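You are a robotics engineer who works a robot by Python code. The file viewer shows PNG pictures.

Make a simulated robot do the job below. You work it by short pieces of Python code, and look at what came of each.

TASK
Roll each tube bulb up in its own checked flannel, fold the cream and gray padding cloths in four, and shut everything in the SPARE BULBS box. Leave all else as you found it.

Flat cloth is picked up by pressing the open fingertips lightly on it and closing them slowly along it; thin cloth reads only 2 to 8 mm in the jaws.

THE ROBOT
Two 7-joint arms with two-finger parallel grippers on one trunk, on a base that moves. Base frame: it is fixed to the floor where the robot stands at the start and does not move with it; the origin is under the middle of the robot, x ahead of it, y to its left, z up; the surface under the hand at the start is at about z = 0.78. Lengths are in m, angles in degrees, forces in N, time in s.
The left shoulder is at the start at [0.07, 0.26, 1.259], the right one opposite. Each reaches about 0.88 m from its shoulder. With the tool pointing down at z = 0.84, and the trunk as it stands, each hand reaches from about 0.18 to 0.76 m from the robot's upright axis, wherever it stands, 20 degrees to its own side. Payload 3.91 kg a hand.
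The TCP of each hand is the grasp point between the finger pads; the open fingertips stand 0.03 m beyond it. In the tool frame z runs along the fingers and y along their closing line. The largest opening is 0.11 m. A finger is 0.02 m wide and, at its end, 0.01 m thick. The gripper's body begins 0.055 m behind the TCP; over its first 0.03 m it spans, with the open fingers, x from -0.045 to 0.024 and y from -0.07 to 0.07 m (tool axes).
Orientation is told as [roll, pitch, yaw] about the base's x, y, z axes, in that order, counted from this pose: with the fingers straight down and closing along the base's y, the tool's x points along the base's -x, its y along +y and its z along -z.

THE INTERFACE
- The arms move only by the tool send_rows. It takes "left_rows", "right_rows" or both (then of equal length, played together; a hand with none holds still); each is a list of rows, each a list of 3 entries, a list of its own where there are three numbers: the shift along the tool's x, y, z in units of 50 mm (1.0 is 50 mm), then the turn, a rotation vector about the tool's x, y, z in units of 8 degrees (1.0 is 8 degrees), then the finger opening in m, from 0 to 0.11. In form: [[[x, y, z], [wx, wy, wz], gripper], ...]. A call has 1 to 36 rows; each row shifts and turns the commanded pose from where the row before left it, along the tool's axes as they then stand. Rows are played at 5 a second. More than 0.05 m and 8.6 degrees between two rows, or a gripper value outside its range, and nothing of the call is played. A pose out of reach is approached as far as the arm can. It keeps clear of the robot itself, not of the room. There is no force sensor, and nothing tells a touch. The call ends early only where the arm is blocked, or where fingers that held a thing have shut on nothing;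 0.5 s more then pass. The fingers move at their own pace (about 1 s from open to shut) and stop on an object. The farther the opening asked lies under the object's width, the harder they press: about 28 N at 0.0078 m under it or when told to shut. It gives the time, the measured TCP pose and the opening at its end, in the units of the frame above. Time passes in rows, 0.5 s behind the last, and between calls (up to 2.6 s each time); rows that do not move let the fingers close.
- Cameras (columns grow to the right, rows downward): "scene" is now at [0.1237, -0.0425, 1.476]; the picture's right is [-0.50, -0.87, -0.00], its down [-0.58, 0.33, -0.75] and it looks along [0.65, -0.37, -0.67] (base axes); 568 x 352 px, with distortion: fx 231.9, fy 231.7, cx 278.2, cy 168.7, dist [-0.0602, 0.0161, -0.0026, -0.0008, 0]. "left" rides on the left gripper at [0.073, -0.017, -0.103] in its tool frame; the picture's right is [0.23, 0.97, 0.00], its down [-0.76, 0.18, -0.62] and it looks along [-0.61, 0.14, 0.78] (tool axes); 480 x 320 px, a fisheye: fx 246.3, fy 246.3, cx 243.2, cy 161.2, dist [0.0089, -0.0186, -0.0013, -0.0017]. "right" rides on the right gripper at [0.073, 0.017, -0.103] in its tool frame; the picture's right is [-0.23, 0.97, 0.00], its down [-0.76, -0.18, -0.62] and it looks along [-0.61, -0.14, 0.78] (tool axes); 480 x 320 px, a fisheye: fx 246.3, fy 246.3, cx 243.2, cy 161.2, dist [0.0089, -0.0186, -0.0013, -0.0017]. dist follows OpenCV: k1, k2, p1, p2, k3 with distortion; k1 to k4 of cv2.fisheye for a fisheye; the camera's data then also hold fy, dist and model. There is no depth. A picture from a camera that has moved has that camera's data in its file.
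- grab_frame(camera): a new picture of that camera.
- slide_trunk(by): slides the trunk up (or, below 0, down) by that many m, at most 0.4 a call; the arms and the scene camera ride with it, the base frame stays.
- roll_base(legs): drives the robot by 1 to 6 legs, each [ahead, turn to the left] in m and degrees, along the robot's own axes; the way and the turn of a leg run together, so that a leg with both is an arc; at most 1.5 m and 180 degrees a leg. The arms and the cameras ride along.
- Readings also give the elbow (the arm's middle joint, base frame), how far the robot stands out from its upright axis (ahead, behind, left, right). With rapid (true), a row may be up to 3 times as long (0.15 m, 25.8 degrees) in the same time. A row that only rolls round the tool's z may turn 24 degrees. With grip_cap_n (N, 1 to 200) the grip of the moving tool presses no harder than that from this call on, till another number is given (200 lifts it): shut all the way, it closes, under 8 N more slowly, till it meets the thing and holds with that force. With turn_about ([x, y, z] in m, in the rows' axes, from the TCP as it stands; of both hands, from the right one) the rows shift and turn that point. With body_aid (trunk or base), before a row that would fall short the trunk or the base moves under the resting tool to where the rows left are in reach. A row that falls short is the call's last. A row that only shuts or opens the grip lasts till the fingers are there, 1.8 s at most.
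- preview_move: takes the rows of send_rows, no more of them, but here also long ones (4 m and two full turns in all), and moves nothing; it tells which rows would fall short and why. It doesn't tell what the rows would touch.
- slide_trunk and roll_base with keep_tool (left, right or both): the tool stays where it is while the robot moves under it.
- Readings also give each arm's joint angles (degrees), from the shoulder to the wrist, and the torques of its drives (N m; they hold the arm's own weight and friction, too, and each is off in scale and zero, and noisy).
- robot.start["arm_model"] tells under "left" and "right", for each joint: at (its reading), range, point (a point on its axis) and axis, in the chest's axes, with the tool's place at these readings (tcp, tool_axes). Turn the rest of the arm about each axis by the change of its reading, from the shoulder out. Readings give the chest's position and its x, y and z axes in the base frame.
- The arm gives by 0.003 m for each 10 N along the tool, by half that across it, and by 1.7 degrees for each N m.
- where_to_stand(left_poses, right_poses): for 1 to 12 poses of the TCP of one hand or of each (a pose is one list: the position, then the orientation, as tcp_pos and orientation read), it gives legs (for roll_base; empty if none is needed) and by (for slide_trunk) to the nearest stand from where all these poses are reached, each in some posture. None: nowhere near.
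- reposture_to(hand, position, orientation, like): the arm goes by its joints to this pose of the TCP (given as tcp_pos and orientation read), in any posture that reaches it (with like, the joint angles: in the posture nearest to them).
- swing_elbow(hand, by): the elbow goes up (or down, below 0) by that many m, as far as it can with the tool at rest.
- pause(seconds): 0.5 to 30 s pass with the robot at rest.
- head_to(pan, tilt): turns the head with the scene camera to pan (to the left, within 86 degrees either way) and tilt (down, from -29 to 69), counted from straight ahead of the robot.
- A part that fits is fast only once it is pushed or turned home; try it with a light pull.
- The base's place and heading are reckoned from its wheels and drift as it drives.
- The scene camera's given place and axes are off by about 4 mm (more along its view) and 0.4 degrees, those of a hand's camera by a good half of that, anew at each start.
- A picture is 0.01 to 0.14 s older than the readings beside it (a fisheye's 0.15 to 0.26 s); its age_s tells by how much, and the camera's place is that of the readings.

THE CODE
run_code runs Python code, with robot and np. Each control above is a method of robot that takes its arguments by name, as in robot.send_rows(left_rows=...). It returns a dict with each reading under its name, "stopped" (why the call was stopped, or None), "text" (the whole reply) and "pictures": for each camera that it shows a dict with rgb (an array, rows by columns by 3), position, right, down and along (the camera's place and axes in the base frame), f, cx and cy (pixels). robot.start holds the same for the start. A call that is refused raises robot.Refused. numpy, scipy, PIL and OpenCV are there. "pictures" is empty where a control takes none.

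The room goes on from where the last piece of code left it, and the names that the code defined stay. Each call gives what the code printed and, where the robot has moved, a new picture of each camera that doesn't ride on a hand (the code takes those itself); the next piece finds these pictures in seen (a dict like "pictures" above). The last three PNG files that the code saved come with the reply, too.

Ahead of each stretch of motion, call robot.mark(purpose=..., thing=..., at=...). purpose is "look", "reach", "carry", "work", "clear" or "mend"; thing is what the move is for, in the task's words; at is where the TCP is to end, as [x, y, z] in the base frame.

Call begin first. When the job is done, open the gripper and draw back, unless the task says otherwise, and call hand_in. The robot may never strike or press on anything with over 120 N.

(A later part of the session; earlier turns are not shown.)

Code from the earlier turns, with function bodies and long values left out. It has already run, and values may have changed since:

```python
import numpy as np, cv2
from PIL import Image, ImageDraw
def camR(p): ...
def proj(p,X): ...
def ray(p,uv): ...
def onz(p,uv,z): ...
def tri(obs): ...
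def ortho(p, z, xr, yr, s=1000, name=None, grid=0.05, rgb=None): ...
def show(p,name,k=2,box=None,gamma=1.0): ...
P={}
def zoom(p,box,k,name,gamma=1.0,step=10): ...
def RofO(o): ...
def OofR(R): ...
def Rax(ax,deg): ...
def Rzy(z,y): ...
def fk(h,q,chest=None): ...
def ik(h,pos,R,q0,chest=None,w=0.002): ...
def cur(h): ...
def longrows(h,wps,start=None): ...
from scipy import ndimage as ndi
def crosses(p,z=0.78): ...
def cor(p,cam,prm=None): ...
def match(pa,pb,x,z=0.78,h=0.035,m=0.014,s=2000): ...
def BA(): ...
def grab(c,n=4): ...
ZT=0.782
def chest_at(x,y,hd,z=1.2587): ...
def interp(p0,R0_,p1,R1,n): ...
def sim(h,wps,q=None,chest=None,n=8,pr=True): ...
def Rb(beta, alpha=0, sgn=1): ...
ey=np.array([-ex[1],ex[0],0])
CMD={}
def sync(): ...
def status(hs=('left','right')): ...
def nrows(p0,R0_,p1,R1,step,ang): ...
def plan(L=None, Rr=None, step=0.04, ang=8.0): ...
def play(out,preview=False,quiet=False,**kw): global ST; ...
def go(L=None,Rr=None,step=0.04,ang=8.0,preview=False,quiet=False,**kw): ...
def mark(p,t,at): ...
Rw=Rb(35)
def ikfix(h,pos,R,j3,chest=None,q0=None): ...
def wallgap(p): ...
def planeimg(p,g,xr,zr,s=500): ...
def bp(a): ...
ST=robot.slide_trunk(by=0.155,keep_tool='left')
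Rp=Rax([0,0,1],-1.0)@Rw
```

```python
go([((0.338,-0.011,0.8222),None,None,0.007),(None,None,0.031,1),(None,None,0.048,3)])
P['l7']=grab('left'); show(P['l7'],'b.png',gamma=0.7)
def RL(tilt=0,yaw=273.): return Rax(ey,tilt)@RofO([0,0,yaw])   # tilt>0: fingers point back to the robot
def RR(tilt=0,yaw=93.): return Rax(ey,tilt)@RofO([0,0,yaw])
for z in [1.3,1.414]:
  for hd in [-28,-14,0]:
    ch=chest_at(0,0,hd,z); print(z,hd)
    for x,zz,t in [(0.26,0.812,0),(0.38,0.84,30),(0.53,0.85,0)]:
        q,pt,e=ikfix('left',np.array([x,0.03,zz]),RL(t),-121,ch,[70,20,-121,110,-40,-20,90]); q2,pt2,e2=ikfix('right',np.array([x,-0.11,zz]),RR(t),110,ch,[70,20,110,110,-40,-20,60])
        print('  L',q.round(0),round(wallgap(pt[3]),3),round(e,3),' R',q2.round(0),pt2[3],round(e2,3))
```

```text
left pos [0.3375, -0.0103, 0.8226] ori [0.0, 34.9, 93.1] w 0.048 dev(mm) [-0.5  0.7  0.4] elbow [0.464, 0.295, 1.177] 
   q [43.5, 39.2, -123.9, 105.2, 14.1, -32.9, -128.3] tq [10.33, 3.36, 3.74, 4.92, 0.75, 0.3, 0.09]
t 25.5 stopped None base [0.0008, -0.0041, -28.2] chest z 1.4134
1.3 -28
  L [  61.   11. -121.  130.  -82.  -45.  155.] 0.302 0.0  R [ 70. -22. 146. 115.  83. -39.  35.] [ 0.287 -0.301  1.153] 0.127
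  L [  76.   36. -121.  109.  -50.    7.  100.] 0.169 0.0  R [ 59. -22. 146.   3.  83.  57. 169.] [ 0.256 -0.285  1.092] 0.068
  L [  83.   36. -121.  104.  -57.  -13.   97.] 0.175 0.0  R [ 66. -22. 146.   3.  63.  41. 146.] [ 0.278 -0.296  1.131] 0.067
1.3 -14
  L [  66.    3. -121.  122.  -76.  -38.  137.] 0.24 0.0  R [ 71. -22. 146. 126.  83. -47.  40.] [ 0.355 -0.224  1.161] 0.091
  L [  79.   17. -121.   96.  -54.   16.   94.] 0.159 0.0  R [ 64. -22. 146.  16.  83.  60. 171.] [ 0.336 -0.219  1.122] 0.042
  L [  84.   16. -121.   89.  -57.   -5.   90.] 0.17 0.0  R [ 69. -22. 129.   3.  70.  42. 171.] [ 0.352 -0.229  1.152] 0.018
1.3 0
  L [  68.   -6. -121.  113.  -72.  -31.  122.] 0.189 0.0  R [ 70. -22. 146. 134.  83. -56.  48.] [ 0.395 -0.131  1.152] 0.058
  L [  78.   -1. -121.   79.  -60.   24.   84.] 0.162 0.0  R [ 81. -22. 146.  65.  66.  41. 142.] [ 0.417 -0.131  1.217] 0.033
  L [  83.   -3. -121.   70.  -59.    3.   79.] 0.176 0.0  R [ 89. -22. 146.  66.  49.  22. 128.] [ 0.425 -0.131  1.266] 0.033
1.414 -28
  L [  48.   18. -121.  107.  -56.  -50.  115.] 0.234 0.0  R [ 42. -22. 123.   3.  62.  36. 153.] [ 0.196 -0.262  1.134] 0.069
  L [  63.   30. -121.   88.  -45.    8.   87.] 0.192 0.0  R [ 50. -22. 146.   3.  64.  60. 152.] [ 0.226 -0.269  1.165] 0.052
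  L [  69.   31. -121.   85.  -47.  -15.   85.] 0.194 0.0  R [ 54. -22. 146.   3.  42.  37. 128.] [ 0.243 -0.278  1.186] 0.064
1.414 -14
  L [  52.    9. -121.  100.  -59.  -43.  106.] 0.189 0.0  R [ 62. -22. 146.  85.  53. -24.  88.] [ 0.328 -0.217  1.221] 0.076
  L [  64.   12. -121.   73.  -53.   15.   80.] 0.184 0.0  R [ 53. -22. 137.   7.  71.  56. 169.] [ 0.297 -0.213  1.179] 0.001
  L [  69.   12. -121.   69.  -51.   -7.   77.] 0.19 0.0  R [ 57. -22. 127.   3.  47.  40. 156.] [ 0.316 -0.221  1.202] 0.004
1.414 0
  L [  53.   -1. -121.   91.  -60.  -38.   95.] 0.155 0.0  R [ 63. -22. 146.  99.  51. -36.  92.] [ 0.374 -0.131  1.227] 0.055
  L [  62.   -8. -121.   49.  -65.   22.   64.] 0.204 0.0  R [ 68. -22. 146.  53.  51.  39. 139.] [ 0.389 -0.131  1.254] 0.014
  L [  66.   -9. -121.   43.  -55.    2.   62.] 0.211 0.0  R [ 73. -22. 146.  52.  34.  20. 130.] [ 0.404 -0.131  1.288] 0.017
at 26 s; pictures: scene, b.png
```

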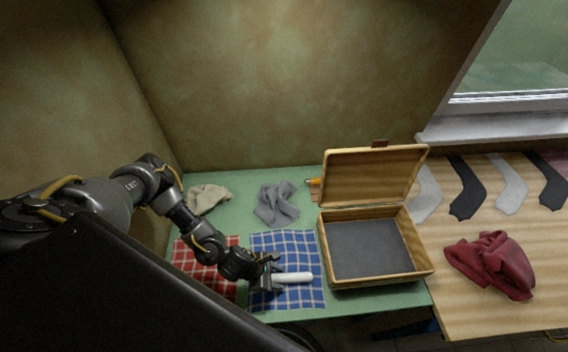

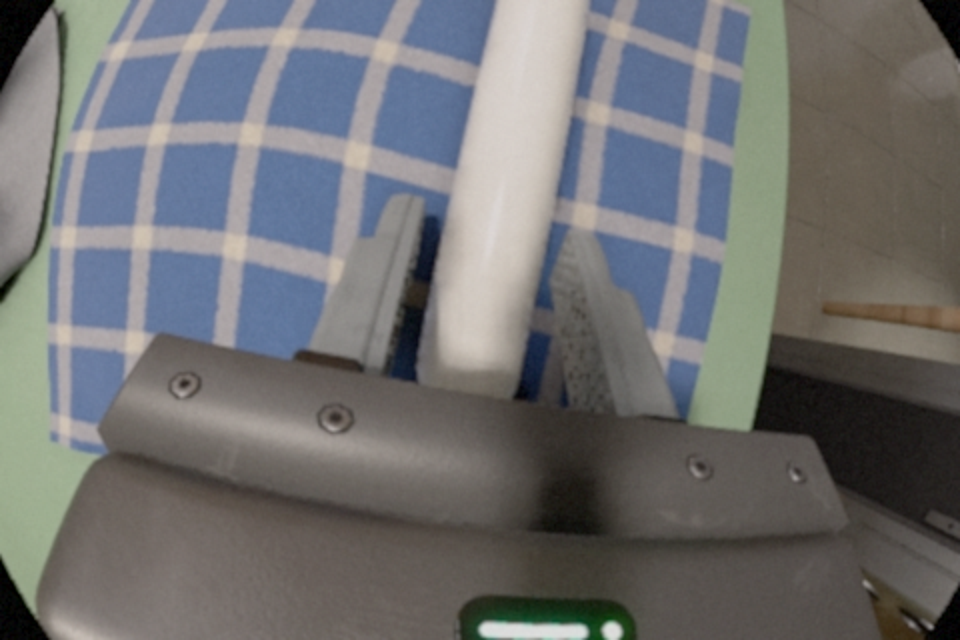

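```python
for z in [1.259,1.33,1.414]:
  for hd in [-14,0]:
    ch=chest_at(0,0,hd,z); print(z,hd)
    for x,zz,t in [(0.26,0.812,0),(0.38,0.84,30),(0.53,0.85,0)]:
        q,pt,e=ikfix('left',np.array([x,0.03,zz]),RL(t),-110,ch,[70,20,-121,110,-40,-20,90]); q2,pt2,e2=ikfix('right',np.array([x,-0.11,zz]),RR(t),-110,ch,[70,20,-110,110,40,-20,-60])
        print('  L',q.round(0),round(wallgap(pt[3]),3),round(e,3),' R',q2.round(0),pt2[3],round(e2,3))
ch=chest_at(0,0,0,1.33)
print(fk('right',ST['right_joint angles'],ch))
q=sim('right',[((0.35,-0.3,1.05),RR(0,45),0),((0.27,-0.11,0.9),RR(0),0),((0.26,-0.11,0.812),RR(0),0)],chest=ch)
```

```text
1.259 -14
  L [  68.    2. -116.  129.  -83.  -34.  147.] 0.25 0.0  R [   6.   10.  -62.  122.   23. -114.  -65.] [ 0.05  -0.321  0.886] 0.007
  L [  78.   21. -110.  101.  -64.   14.   96.] 0.137 0.0  R [  77.   -9. -111.   68.  -83.   21.   59.] [ 0.374 -0.27   1.168] 0.0
  L [  83.   20. -110.   92.  -68.   -7.   90.] 0.149 0.0  R [  82.   -9. -110.   60.  -70.    2.   54.] [ 0.379 -0.272  1.196] 0.0
1.259 0
  L [  68.   -4. -112.  119.  -83.  -29.  129.] 0.183 0.0  R [  27.   25.  -96.  131.   62. -114.  -57.] [ 0.228 -0.389  0.939] 0.005
  L [  78.    2. -110.   83.  -71.   20.   84.] 0.142 0.0  R [  78.   11. -110.   90.  -76.   18.   75.] [ 0.437 -0.303  1.172] 0.0
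  L [  83.   -0. -110.   73.  -69.   -1.   77.] 0.158 0.0  R [  83.   12. -110.   83.  -68.   -4.   69.] [ 0.443 -0.308  1.206] 0.0
1.33 -14
  L [  54.    9. -110.  115.  -83.  -43.  127.] 0.194 0.0  R [  26.   10.  -96.  105.   83. -114.  -93.] [ 0.152 -0.34   0.988] 0.0
  L [  69.   19. -110.   89.  -64.   11.   86.] 0.148 0.0  R [  68.  -13. -113.   50.  -83.   17.   47.] [ 0.354 -0.238  1.184] 0.0
  L [  75.   18. -110.   83.  -64.  -11.   82.] 0.158 0.0  R [  72.  -12. -110.   46.  -67.   -1.   44.] [ 0.364 -0.247  1.21 ] 0.0
1.33 0
  L [  56.    0. -110.  106.  -81.  -38.  112.] 0.152 0.0  R [  24.   20.  -98.  115.   83. -111.  -78.] [ 0.215 -0.36   0.994] 0.0
  L [  69.   -1. -110.   70.  -72.   16.   74.] 0.159 0.0  R [  69.    8. -110.   77.  -76.   12.   66.] [ 0.421 -0.286  1.187] 0.0
  L [  74.   -2. -110.   62.  -66.   -5.   69.] 0.171 0.0  R [  75.   10. -110.   73.  -64.   -8.   61.] [ 0.432 -0.295  1.221] 0.0
1.414 -14
  L [  45.   13. -110.   99.  -66.  -48.  101.] 0.16 0.0  R [   0.   -1.  -60.   89.   72.  -90. -119.] [ 0.03  -0.243  1.036] 0.001
  L [  59.   14. -110.   71.  -62.   10.   74.] 0.171 0.0  R [  61.  -22. -141.   32.  -66.   37.   47.] [ 0.324 -0.181  1.228] 0.003
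  L [  65.   14. -110.   67.  -57.  -13.   71.] 0.175 0.0  R [  62.  -22. -128.   19.  -55.   13.   37.] [ 0.327 -0.177  1.235] 0.003
1.414 0
  L [  46.    3. -110.   90.  -67.  -43.   89.] 0.131 0.0  R [  46.   16. -110.   99.  -63.  -46.   77.] [ 0.332 -0.333  1.15 ] 0.0
  L [  58.   -8. -110.   43.  -73.   14.   56.] 0.203 0.0  R [  59.    2. -110.   54.  -75.   10.   51.] [ 0.39  -0.246  1.211] 0.0
  L [  63.   -8. -110.   40.  -60.   -6.   54.] 0.206 0.0  R [  65.    5. -110.   55.  -58.   -9.   49.] [ 0.409 -0.265  1.243] 0.0
(array([ 0.424, -0.47 ,  1.182]), array([[-1.   ,  0.002,  0.001],
       [ 0.002,  1.   , -0.   ],
       [-0.001, -0.   , -1.   ]]), array([[ 0.07 , -0.188,  1.33 ],
       [ 0.07 , -0.26 ,  1.33 ],
       [ 0.103, -0.35 ,  1.391],
       [ 0.209, -0.554,  1.526],
       [ 0.402, -0.449,  1.443],
       [ 0.424, -0.47 ,  1.372],
       [ 0.424, -0.47 ,  1.317]]))
[ 0.35 -0.3   1.05] q [-58. 144.  33. 141. -47.  -9. 133.] elbow [ 0.349 -0.471  1.477] j5 [ 0.361 -0.3    1.317] maxy -0.30 err 0.000 0.0
[ 0.27 -0.11  0.9 ] q [-65. 146.  23. 143. -17. -14.  76.] elbow [ 0.372 -0.461  1.44 ] j5 [ 0.344 -0.314  1.26 ] maxy -0.28 err 0.161 21.6
[ 0.26  -0.11   0.812] q [-65. 146.  15. 142. -11. -16.  69.] elbow [ 0.371 -0.465  1.438] j5 [ 0.338 -0.338  1.244] maxy -0.29 err 0.232 20.8
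at 26 s; pictures: none, as the robot has not moved
```

```python
Z28=Rax([0,0,1],-28.2)
pL=Z28@np.array([0.275,0.035,0.92]); RLs=Z28@RL(0)
p0,R0_=CMD['left']
W=[(p0+[0,0.005,0.035],None,0.05,0.018),(pL,RLs,0.03)]
go(W,preview=True)
q=sim('left',[(W[0][0],R0_,0),(pL,RLs,0)])
mark('clear','white tube bulb',pL)
go(W)
mark('reach','near edge of the blue checked flannel',(0.26,0.03,0.812))
ST=robot.roll_base(legs=[[0,28.2]]); sync(); status()
ST=robot.head_to(pan=0,tilt=60)
qt,pt,e=ikfix('right',np.array([0.30,-0.22,1.02]),RR(0),-105,None,[60,20,-110,100,-60,-40,77]); print(qt,e)
q0=np.array(ST['right_joint angles'])
for t in np.linspace(0,1,9):
    T,A,pt=fk('right',q0+(qt-q0)*t); print(T,A[:,2],pt[3])
P['s7']=grab('scene'); ortho(P['s7'],ZT,(0.18,0.6),(-0.25,0.2),s=2000,name='a.png',grid=0.02)
```

```text
22 rows: every row is in reach
[ 0.338 -0.006  0.857] q [  46.   42. -124.  112.   13.  -36. -129.] elbow [0.474 0.309 1.195] j5 [0.364 0.164 1.047] maxy 0.31 err 0.000 0.0
[ 0.259 -0.099  0.92 ] q [   9.    9.  -68.  113.   34. -111.  -51.] elbow [0.26  0.194 1.041] j5 [ 0.228 -0.034  1.082] maxy 0.30 err 0.000 0.0
left pos [0.2587, -0.0977, 0.9201] ori [0.1, 0.3, -116.7] w 0.0302 dev(mm) [-0.2  1.4  0.1] elbow [0.222, 0.2, 1.037] 
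   q [2.2, 7.0, -57.4, 114.0, 15.7, -110.2, -45.9] tq [5.95, -4.35, 1.04, 6.22, -0.21, -0.09, 0.05]
t 30.3 stopped None base [0.0008, -0.0041, -28.2] chest z 1.4145
left pos [0.2749, 0.0369, 0.9197] ori [0.2, 0.3, -88.7] w 0.0302 dev(mm) [0. 0. 0.] elbow [0.101, 0.281, 1.037] 
   q [2.2, 7.0, -57.4, 113.9, 15.6, -110.1, -46.0] tq [5.69, -4.95, 1.33, 6.46, -0.01, 0.05, 0.0]
right pos [0.4266, -0.4683, 1.2652] ori [0.0, 0.0, 0.1] w 0.1099 dev(mm) [0. 0. 0.] elbow [0.212, -0.554, 1.61] 
   q [-28.7, 127.4, 20.8, 115.4, -63.3, 23.2, 137.2] tq [17.34, 9.02, 5.56, -2.62, -0.1, 0.07, 0.0]
t 32.6 stopped None base [-0.0012, 0.0017, 0.0] chest z 1.4145
[  74.679   31.421 -107.485  139.78   -83.5    -27.855  105.914] 1.759321170862587e-05
[ 0.426 -0.469  1.265] [ 0.001  0.001 -1.   ] [ 0.212 -0.553  1.61 ]
[ 0.365 -0.526  1.222] [ 0.006  0.032 -0.999] [ 0.146 -0.6    1.565]
[ 0.315 -0.527  1.156] [-0.019  0.117 -0.993] [ 0.106 -0.629  1.495]
[ 0.286 -0.48   1.089] [-0.061  0.22  -0.974] [ 0.099 -0.639  1.415]
[ 0.275 -0.405  1.039] [-0.115  0.299 -0.947] [ 0.127 -0.628  1.34 ]
[ 0.273 -0.325  1.013] [-0.168  0.318 -0.933] [ 0.184 -0.599  1.286]
[ 0.274 -0.26   1.006] [-0.188  0.265 -0.946] [ 0.257 -0.554  1.263]
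[ 0.28  -0.225  1.009] [-0.139  0.15  -0.979] [ 0.332 -0.497  1.274]
[ 0.3  -0.22  1.02] [-0.  0. -1.] [ 0.395 -0.431  1.316]
at 34 s; pictures: scene, a.png
```

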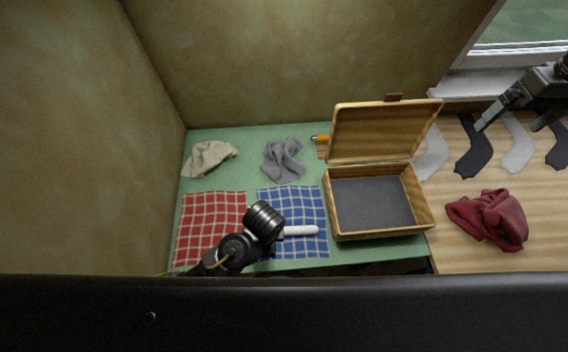

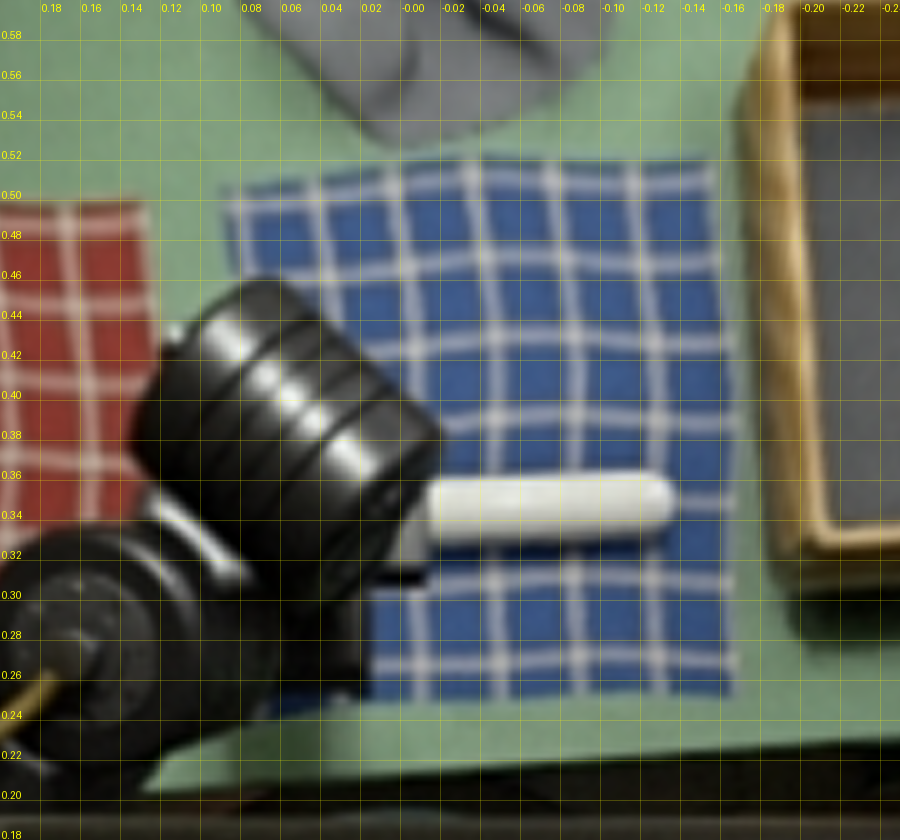

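```python
pR=np.array([0.285,-0.135,0.96])
qt,pt,e=ikfix('right',pR,RR(0),-112,None,[60,20,-110,100,-60,-40,77]); print(qt,e,pt[3])
q0=np.array(ST['right_joint angles'])
for t in np.linspace(0,1,7):
    T,A,pt=fk('right',q0+(qt-q0)*t); print(T,A[:,2],pt[3])
qt2,pt,e=ikfix('right',pR,RR(0),-75,None,[20,20,-75,110,30,-100,-40]); print(qt2,e,pt[3])
for t in np.linspace(0,1,7):
    T,A,pt=fk('right',q0+(qt2-q0)*t); print(T,A[:,2],pt[3])
```

```text
[  67.595   15.112 -112.     126.915  -81.016  -33.894  110.488] 2.2194735723825976e-08 [ 0.411 -0.33   1.262]
[ 0.426 -0.469  1.265] [ 0.001  0.001 -1.   ] [ 0.212 -0.553  1.61 ]
[ 0.346 -0.538  1.182] [-0.002  0.082 -0.997] [ 0.128 -0.618  1.525]
[ 0.29  -0.493  1.068] [-0.065  0.237 -0.969] [ 0.101 -0.638  1.404]
[ 0.27  -0.372  0.986] [-0.166  0.358 -0.919] [ 0.139 -0.611  1.287]
[ 0.263 -0.242  0.955] [-0.258  0.348 -0.901] [ 0.227 -0.543  1.215]
[ 0.259 -0.158  0.952] [-0.233  0.198 -0.952] [ 0.331 -0.444  1.208]
[ 0.285 -0.135  0.96 ] [-0.  0. -1.] [ 0.411 -0.33   1.262]
[   5.148   21.781  -59.379  128.201   36.564 -114.5    -65.83 ] 0.003943762630551717 [ 0.119 -0.376  1.056]
[ 0.426 -0.469  1.265] [ 0.001  0.001 -1.   ] [ 0.212 -0.553  1.61 ]
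[ 0.448 -0.507  1.189] [ 0.359  0.085 -0.929] [ 0.152 -0.614  1.524]
[ 0.459 -0.511  1.119] [ 0.628  0.04  -0.777] [ 0.104 -0.638  1.416]
[ 0.451 -0.484  1.052] [ 0.724 -0.114 -0.68 ] [ 0.077 -0.622  1.301]
[ 0.42  -0.412  0.987] [ 0.628 -0.244 -0.739] [ 0.074 -0.568  1.193]
[ 0.365 -0.289  0.945] [ 0.38  -0.201 -0.903] [ 0.09  -0.483  1.108]
[ 0.284 -0.135  0.956] [ 0.03   0.016 -0.999] [ 0.119 -0.376  1.056]
at 34 s; pictures: none, as the robot has not moved
```

```python
qt,pt,e=ikfix('right',pR,RR(0),-119,None,qt); print(qt)
mark('reach','near edge of the blue checked flannel',(0.262,-0.115,0.812))
ST=robot.reposture_to(hand='right',position=[float(x) for x in pR],orientation=[0,0,93.],like=[float(x) for x in qt])
CMD['right']=(pR,RR(0)); status()
P['l8']=grab('left'); P['r8']=grab('right')
a=ortho(P['l8'],0.7825,(0.2,0.42),(-0.22,0.14),s=2500,name='a.png',grid=0.02)
a=ortho(P['r8'],0.7825,(0.2,0.42),(-0.22,0.14),s=2500,name='b.png',grid=0.02)
```

```text
[  72.427   12.833 -119.     127.108  -73.467  -33.306  110.93 ]
left pos [0.2746, 0.0365, 0.9198] ori [0.2, 0.4, -88.7] w 0.0302 dev(mm) [-0.3 -0.4  0.1] elbow [0.101, 0.281, 1.037] 
   q [2.2, 7.0, -57.4, 114.0, 15.6, -110.1, -46.0] tq [5.38, -5.07, 1.28, 6.2, -0.04, -0.07, 0.05]
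right pos [0.2851, -0.1347, 0.9598] ori [-0.2, 0.0, 93.1] w 0.1099 dev(mm) [ 0.1  0.3 -0.2] elbow [0.426, -0.312, 1.292] 
   q [73.3, 12.1, -120.5, 127.3, -72.2, -33.5, 111.4] tq [22.96, 0.07, 4.29, 3.58, -0.26, 0.16, 0.06]
t 38.3 stopped None base [-0.0012, 0.0017, 0.0] chest z 1.4143
at 38 s; pictures: scene, a.png, b.png
```

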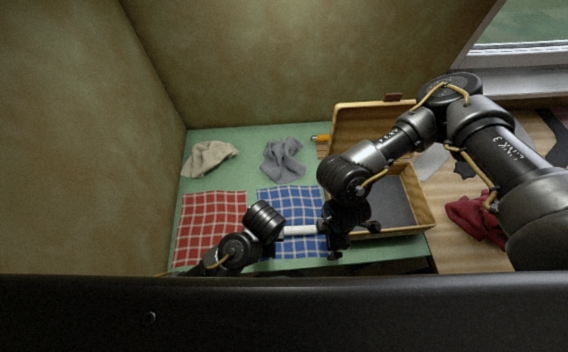

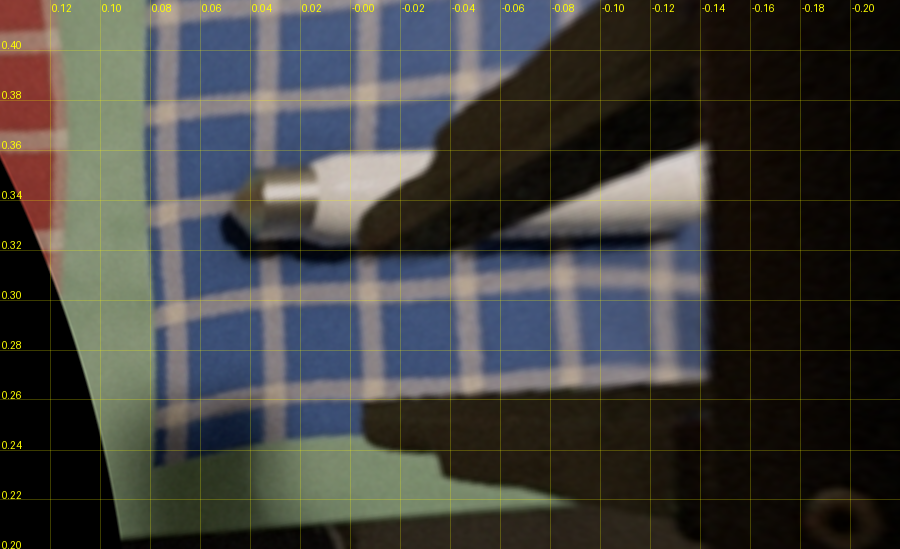

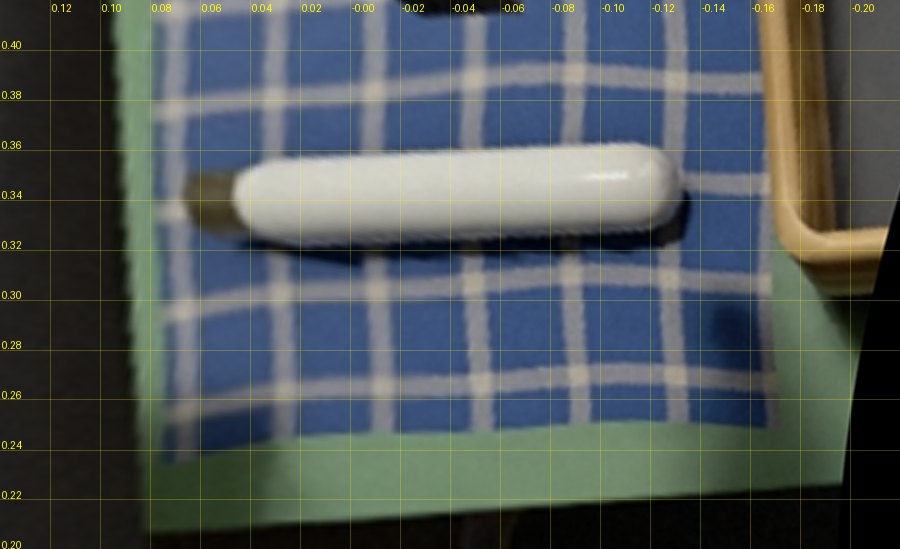

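```python
eL=np.array([0.245,0.028,0]); eR=np.array([0.251,-0.112,0])
u=np.array([np.cos(np.radians(2.5)),np.sin(np.radians(2.5)),0])
RL0=RL(0,272.5); RR0=RR(0,92.5)
def at(e,s,ztip): return e+u*s+[0,0,ztip+0.03]
W=lambda e,R:[(at(e,0.021,0.81),R,0.03,0.035),(at(e,0.021,0.79),R,0.03,0.012),(at(e,0.021,0.7815),R,0.03,0.004)]
go(W(eL,RL0),W(eR,RR0),preview=True)
go(W(eL,RL0),W(eR,RR0)); print(wallgap(ST['left_elbow']))
P['l9']=grab('left'); P['r9']=grab('right'); show(P['l9'],'a.png',gamma=0.6); show(P['r9'],'b.png',gamma=0.6)
```

```text
9 rows: every row is in reach
left pos [0.2661, 0.0284, 0.8122] ori [0.1, -0.1, -87.7] w 0.0302 dev(mm) [ 0.1 -0.5  0.7] elbow [0.067, 0.263, 1.035] 
   q [-3.2, 4.3, -53.5, 95.0, 14.8, -89.5, -49.1] tq [4.14, -5.19, 0.09, 6.76, 0.03, -0.11, 0.01]
right pos [0.2716, -0.1112, 0.8113] ori [0.0, -0.1, 92.5] w 0.03 dev(mm) [-0.4 -0.1 -0.2] elbow [0.371, -0.307, 1.187] 
   q [55.4, 11.0, -124.3, 99.2, -53.4, -39.7, 83.1] tq [19.67, -0.03, 3.57, 4.18, -0.05, 0.1, 0.01]
t 40.6 stopped None base [-0.0012, 0.0017, 0.0] chest z 1.4147
0.09709199999999996
at 41 s; pictures: scene, a.png, b.png
```

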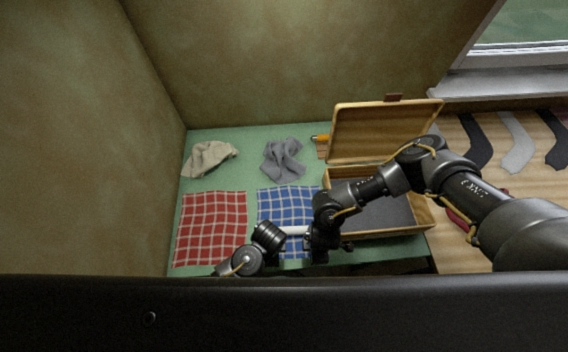

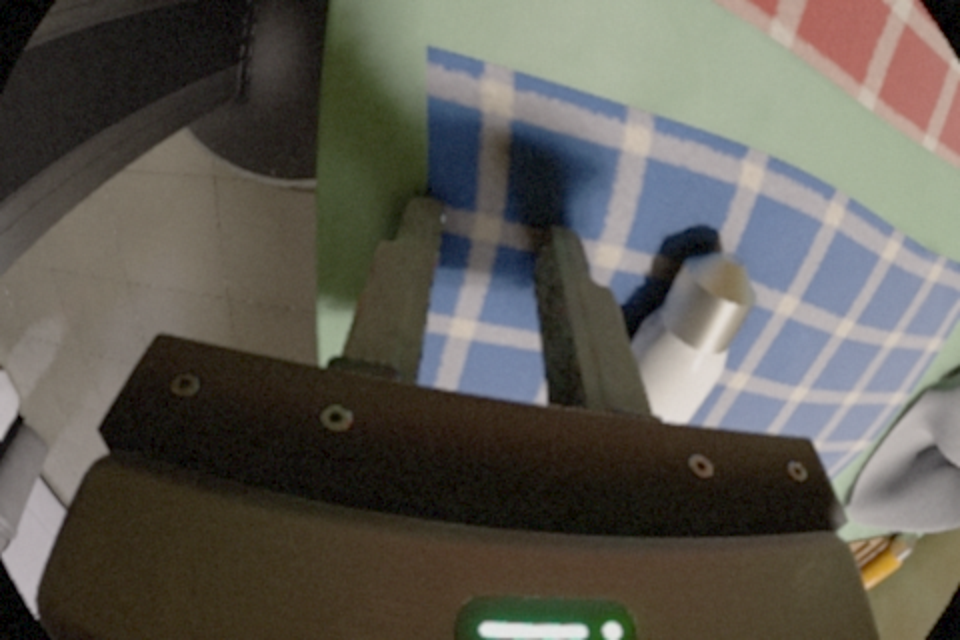

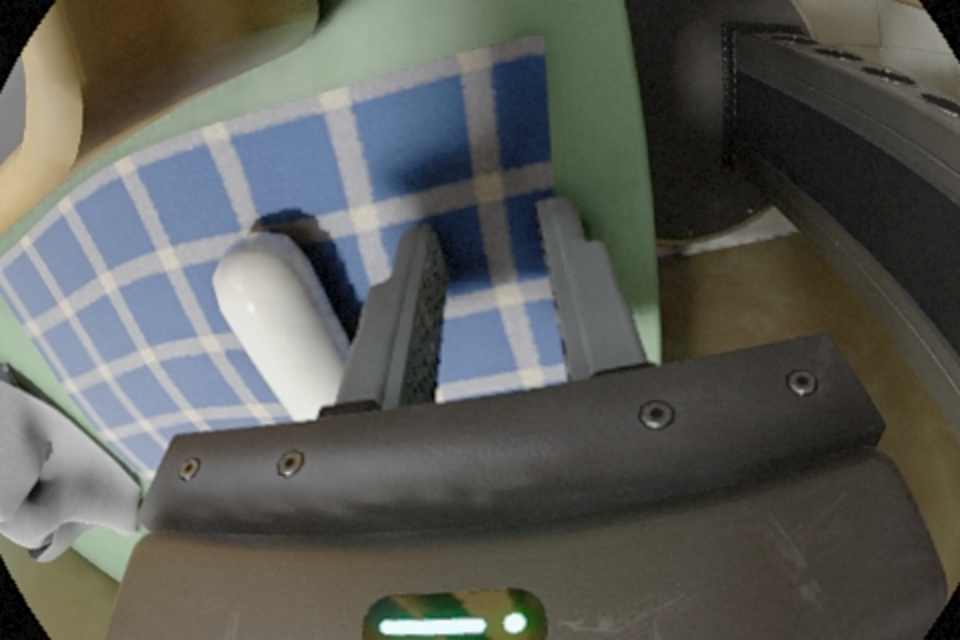

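```python
mark('work','near edge of the blue checked flannel',at(eL,0.021,0.7795))
W=lambda e,R:[(at(e,0.021,0.7795),R,0.03,1)]
go(W(eL,RL0),W(eR,RR0))
P['l10']=grab('left'); P['r10']=grab('right')
for a,b,x in [('l10','r10',(0.40,-0.03)),('l10','r8',(0.30,0.06)),('r10','r8',(0.29,-0.145)),('l10','l8',(0.29,0.06))]:
    for z in [0.776,0.779,0.782]:
        y,c=match(P[a],P[b],x,z,h=0.018); print(a,b,z,((y[:2]-x)*1000).round(1),round(c,2))
```

```text
left pos [0.2659, 0.0284, 0.8116] ori [0.2, -0.1, -87.7] w 0.03 dev(mm) [-0.1 -0.5  2.1] elbow [0.067, 0.263, 1.035] 
   q [-3.2, 4.2, -53.3, 94.7, 14.8, -89.3, -49.1] tq [3.2, -4.86, 0.71, 5.48, -0.15, 0.06, 0.06]
right pos [0.2717, -0.1111, 0.8111] ori [-0.1, -0.1, 92.6] w 0.03 dev(mm) [-0.3 -0.   1.6] elbow [0.371, -0.307, 1.187] 
   q [55.4, 11.0, -124.3, 99.1, -53.3, -39.6, 82.9] tq [17.42, 0.29, 3.34, 3.22, 0.09, 0.25, 0.0]
t 41.1 stopped None base [-0.0012, 0.0017, 0.0] chest z 1.4149
l10 r10 0.776 [-14.  14.] -0.11
l10 r10 0.779 [-13.  14.] 0.62
l10 r10 0.782 [14. 14.] 0.75
l10 r8 0.776 [-0.5  3. ] 0.88
l10 r8 0.779 [ 0.  -0.5] 0.88
l10 r8 0.782 [ 1. -4.] 0.89
r10 r8 0.776 [  3.5 -14. ] 0.82
r10 r8 0.779 [  3.5 -14. ] 0.82
r10 r8 0.782 [  3.5 -12.5] 0.81
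l10 l8 0.776 [-1.  -0.5] 0.89
l10 l8 0.779 [-0.5 -0.5] 0.88
l10 l8 0.782 [ 0. -1.] 0.87
at 41 s; pictures: scene
```

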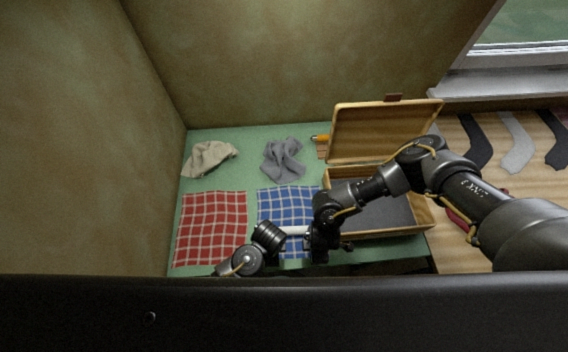

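```python
W=lambda e,R:[(None,None,0.0,6),(None,None,0.0,2)]
go(W(eL,RL0),W(eR,RR0),grip_cap_n=15)
P['l11']=grab('left'); P['r11']=grab('right'); show(P['l11'],'a.png',gamma=0.6); show(P['r11'],'b.png',gamma=0.6)
```

```text
left pos [0.2654, 0.0285, 0.8115] ori [0.1, -0.1, -87.5] w 0.0065 dev(mm) [-0.6 -0.4  2. ] elbow [0.066, 0.263, 1.035] 
   q [-3.3, 4.1, -53.2, 94.8, 14.8, -89.4, -49.0] tq [3.72, -3.63, 0.3, 5.1, 0.02, -0.09, 0.0]
right pos [0.2713, -0.1107, 0.8111] ori [0.0, -0.2, 92.4] w 0.0062 dev(mm) [-0.7  0.4  1.6] elbow [0.37, -0.307, 1.187] 
   q [55.3, 11.1, -124.1, 99.1, -53.4, -39.5, 83.0] tq [19.12, 0.39, 3.65, 3.12, -0.05, -0.17, 0.11]
t 53.5 stopped None base [-0.0012, 0.0017, 0.0] chest z 1.4147
at 54 s; pictures: scene, a.png, b.png
```

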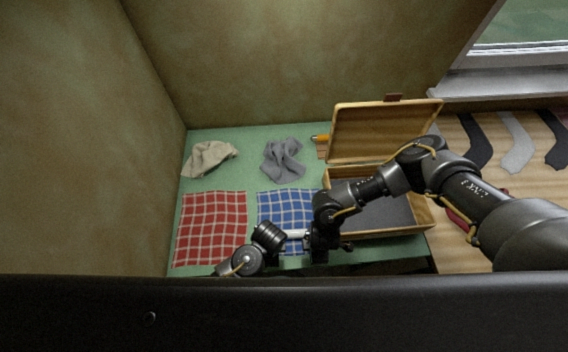

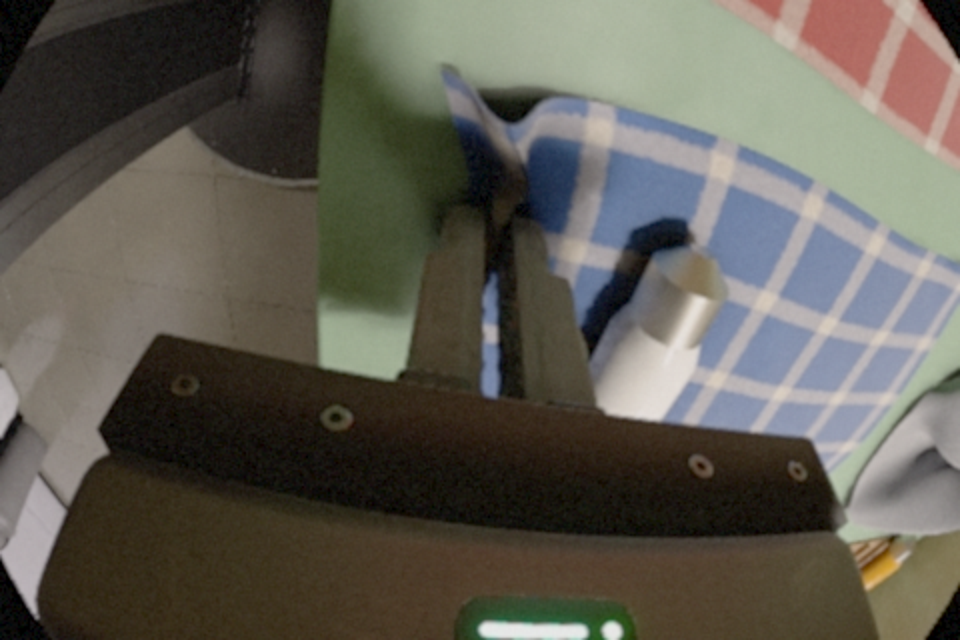

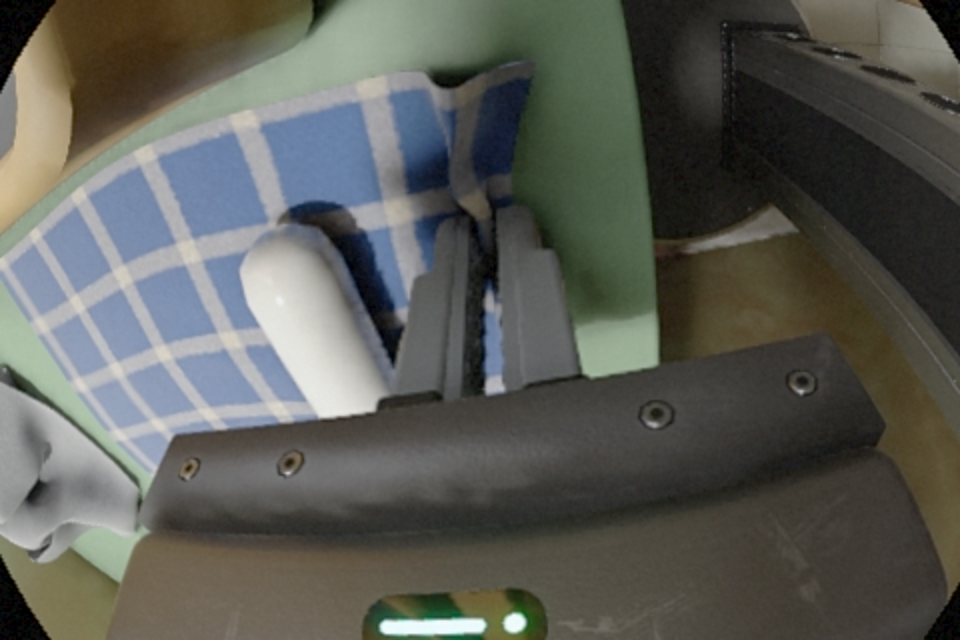

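```python
mark('work','blue checked flannel over the white bulb',at(eL,0.108,0.821))
arc=[(0.023,0.795),(0.03,0.81),(0.042,0.823),(0.058,0.831),(0.076,0.832),(0.093,0.828),(0.108,0.822)]
W=lambda e,R:[(at(e,s,z),R,None,1) for s,z in arc]
go(W(eL,RL0),W(eR,RR0))
P['l12']=grab('left'); P['r12']=grab('right'); show(P['l12'],'a.png',gamma=0.6); show(P['r12'],'b.png',gamma=0.6)
P['s12']=grab('scene'); zoom(P['s12'],(220,170,350,275),8,'c.png',0.7,step=0)
```

```text
left pos [0.353, 0.0321, 0.8527] ori [0.0, 0.0, -87.4] w 0.0058 dev(mm) [ 0.1 -0.6  0.7] elbow [0.115, 0.231, 1.039] 
   q [3.4, -1.3, -42.9, 92.9, 12.0, -96.4, -56.5] tq [7.86, -5.51, 0.27, 6.87, 0.02, -0.06, 0.03]
right pos [0.3589, -0.1076, 0.8521] ori [0.0, -0.2, 92.4] w 0.0062 dev(mm) [ 0.  -0.3  0.1] elbow [0.401, -0.312, 1.235] 
   q [63.7, 12.1, -119.2, 95.5, -57.0, -28.8, 79.3] tq [23.7, 0.69, 4.13, 3.81, -0.22, -0.01, 0.07]
t 55.5 stopped None base [-0.0012, 0.0017, 0.0] chest z 1.415
at 56 s; pictures: scene, a.png, b.png, c.png
```

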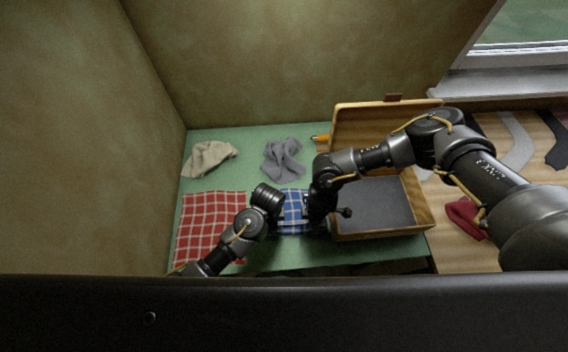

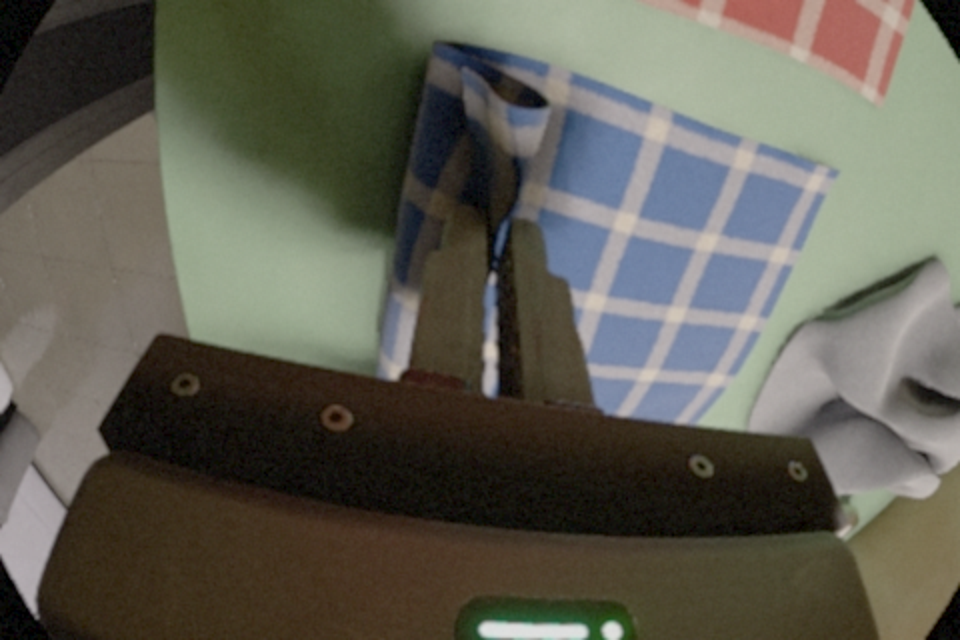

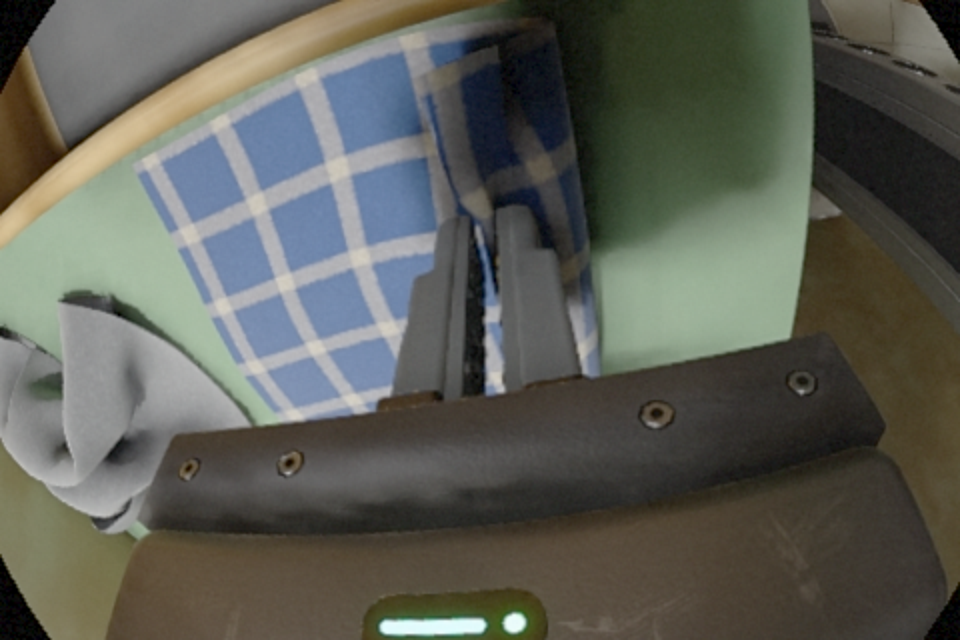

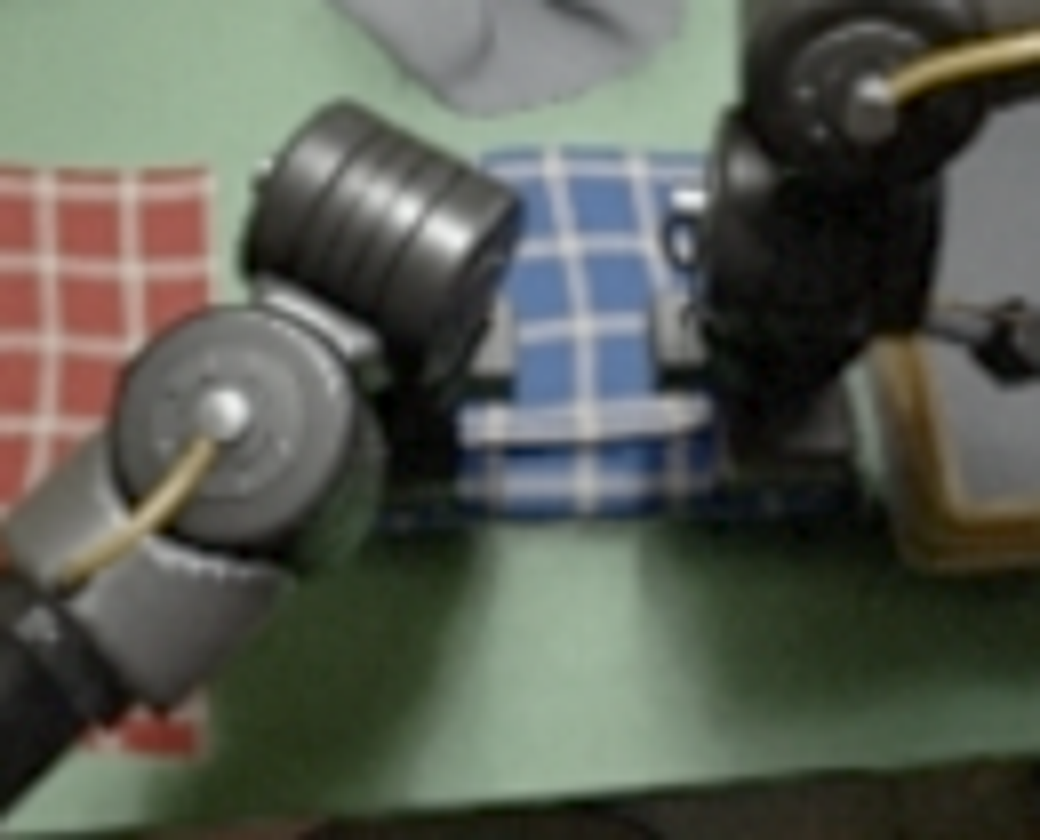

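```python
W=lambda e,R:[(at(e,0.116,0.822),R,0.02,2),(at(e,0.128,0.822),R,0.04,2)]
go(W(eL,RL0),W(eR,RR0))
def look(tag=None,sbox=(220,170,350,275),g=0.55):
    l,r_,s=grab('left'),grab('right'),grab('scene'); P['l'],P['r'],P['s']=l,r_,s
    if tag: P['l'+tag],P['r'+tag],P['s'+tag]=l,r_,s
    show(l,'a.png',gamma=g,box=(0,0,480,230),k=2.5); show(r_,'b.png',gamma=g,box=(0,0,480,230),k=2.5); zoom(s,sbox,7,'c.png',0.65,step=0)
look('13')
```

```text
left pos [0.3725, 0.0335, 0.8523] ori [0.0, 0.0, -87.4] w 0.0403 dev(mm) [-0.4 -0.1  0.3] elbow [0.126, 0.222, 1.041] 
   q [5.0, -2.7, -40.3, 90.4, 11.1, -96.1, -58.3] tq [8.87, -5.86, 0.13, 6.91, 0.1, -0.01, 0.14]
right pos [0.3788, -0.1072, 0.852] ori [0.0, -0.3, 92.5] w 0.0403 dev(mm) [-0.1 -0.8  0. ] elbow [0.406, -0.308, 1.243] 
   q [65.2, 11.5, -119.8, 92.5, -55.7, -25.7, 77.2] tq [24.88, 0.25, 5.22, 3.13, -0.09, 0.02, 0.03]
t 56.9 stopped None base [-0.0012, 0.0017, 0.0] chest z 1.4144
at 57 s; pictures: scene, a.png, b.png, c.png
```

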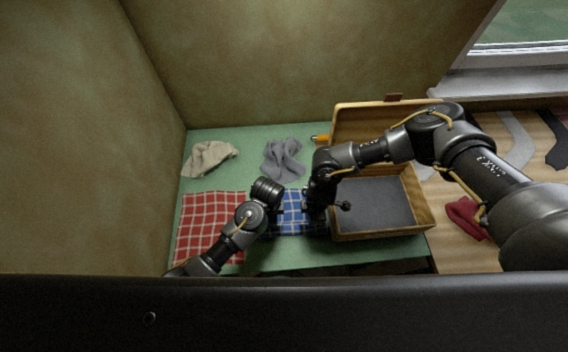

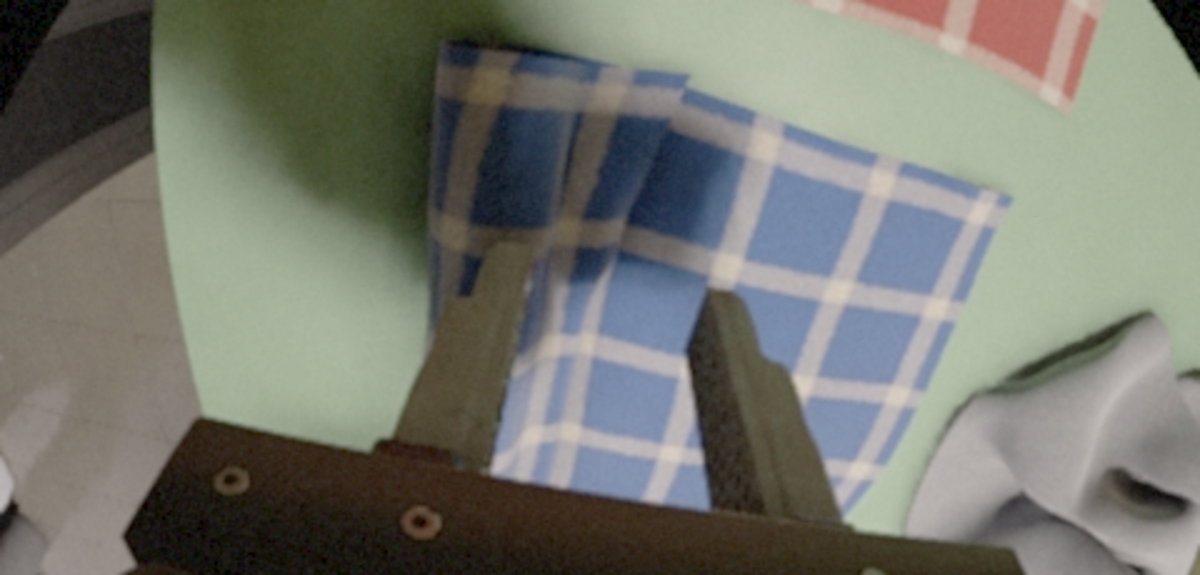

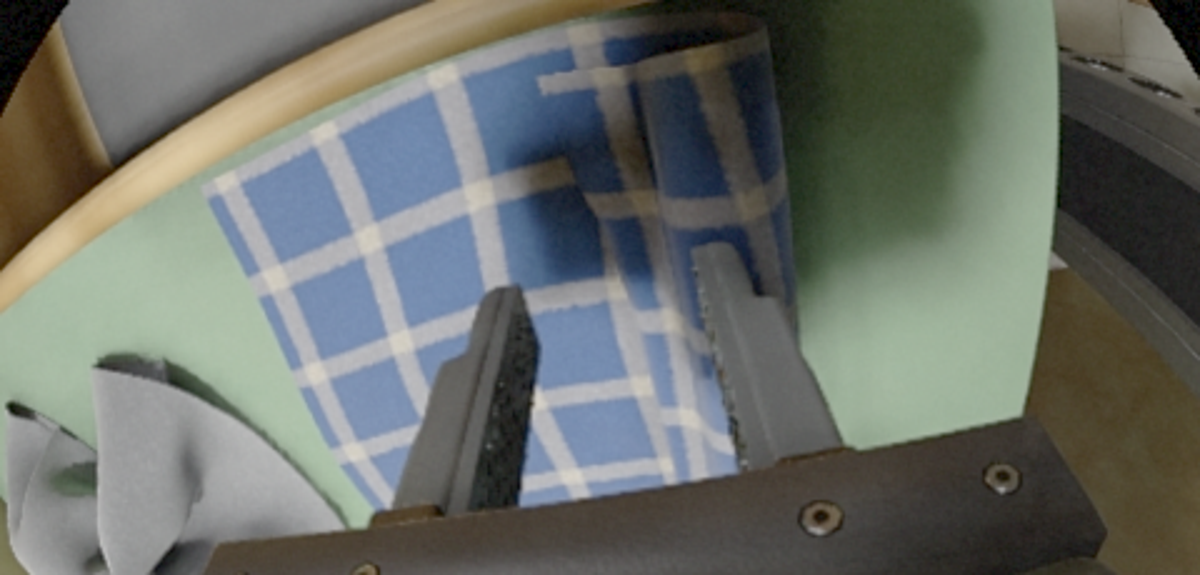

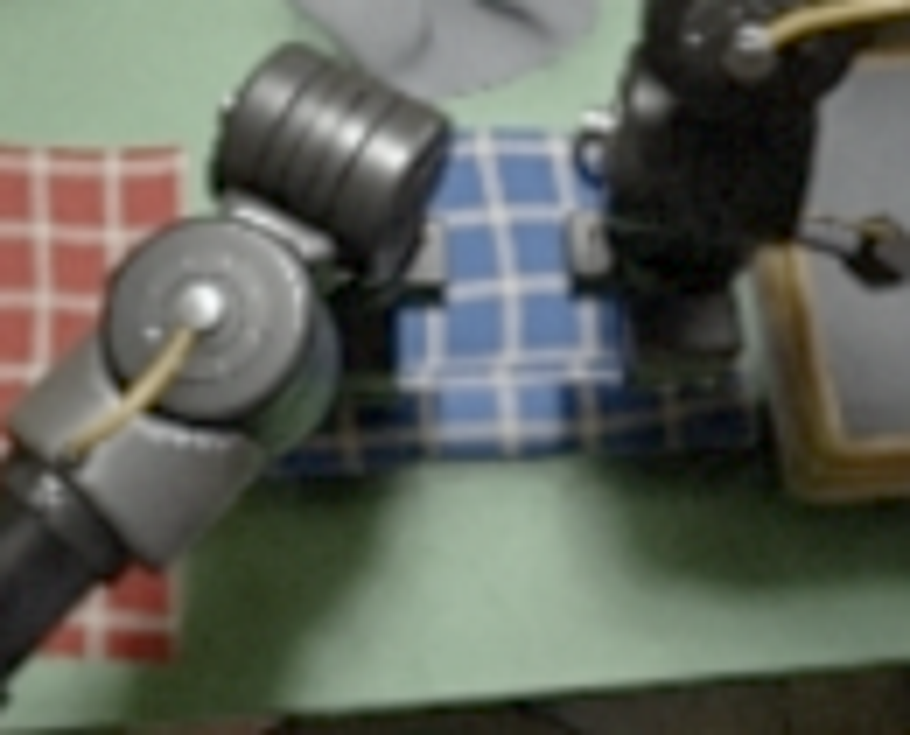

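```python
def trio(z,xr,yr,s=2500,keys=('l','r','s'),name='a.png',g=0.55):
    ims=[]
    for k in keys:
        rgb=(255*(P[k]['rgb']/255.)**g).astype(np.uint8)
        ortho(P[k],z,xr,yr,s=s,name='tmp.bmp',grid=0.02,rgb=rgb); ims.append(np.array(Image.open('tmp.bmp')))
    Image.fromarray(np.concatenate(ims,0)).save(name)
trio(0.80,(0.29,0.43),(-0.2,0.12),s=3000)
```

```text
at 57 s; pictures: a.png
```

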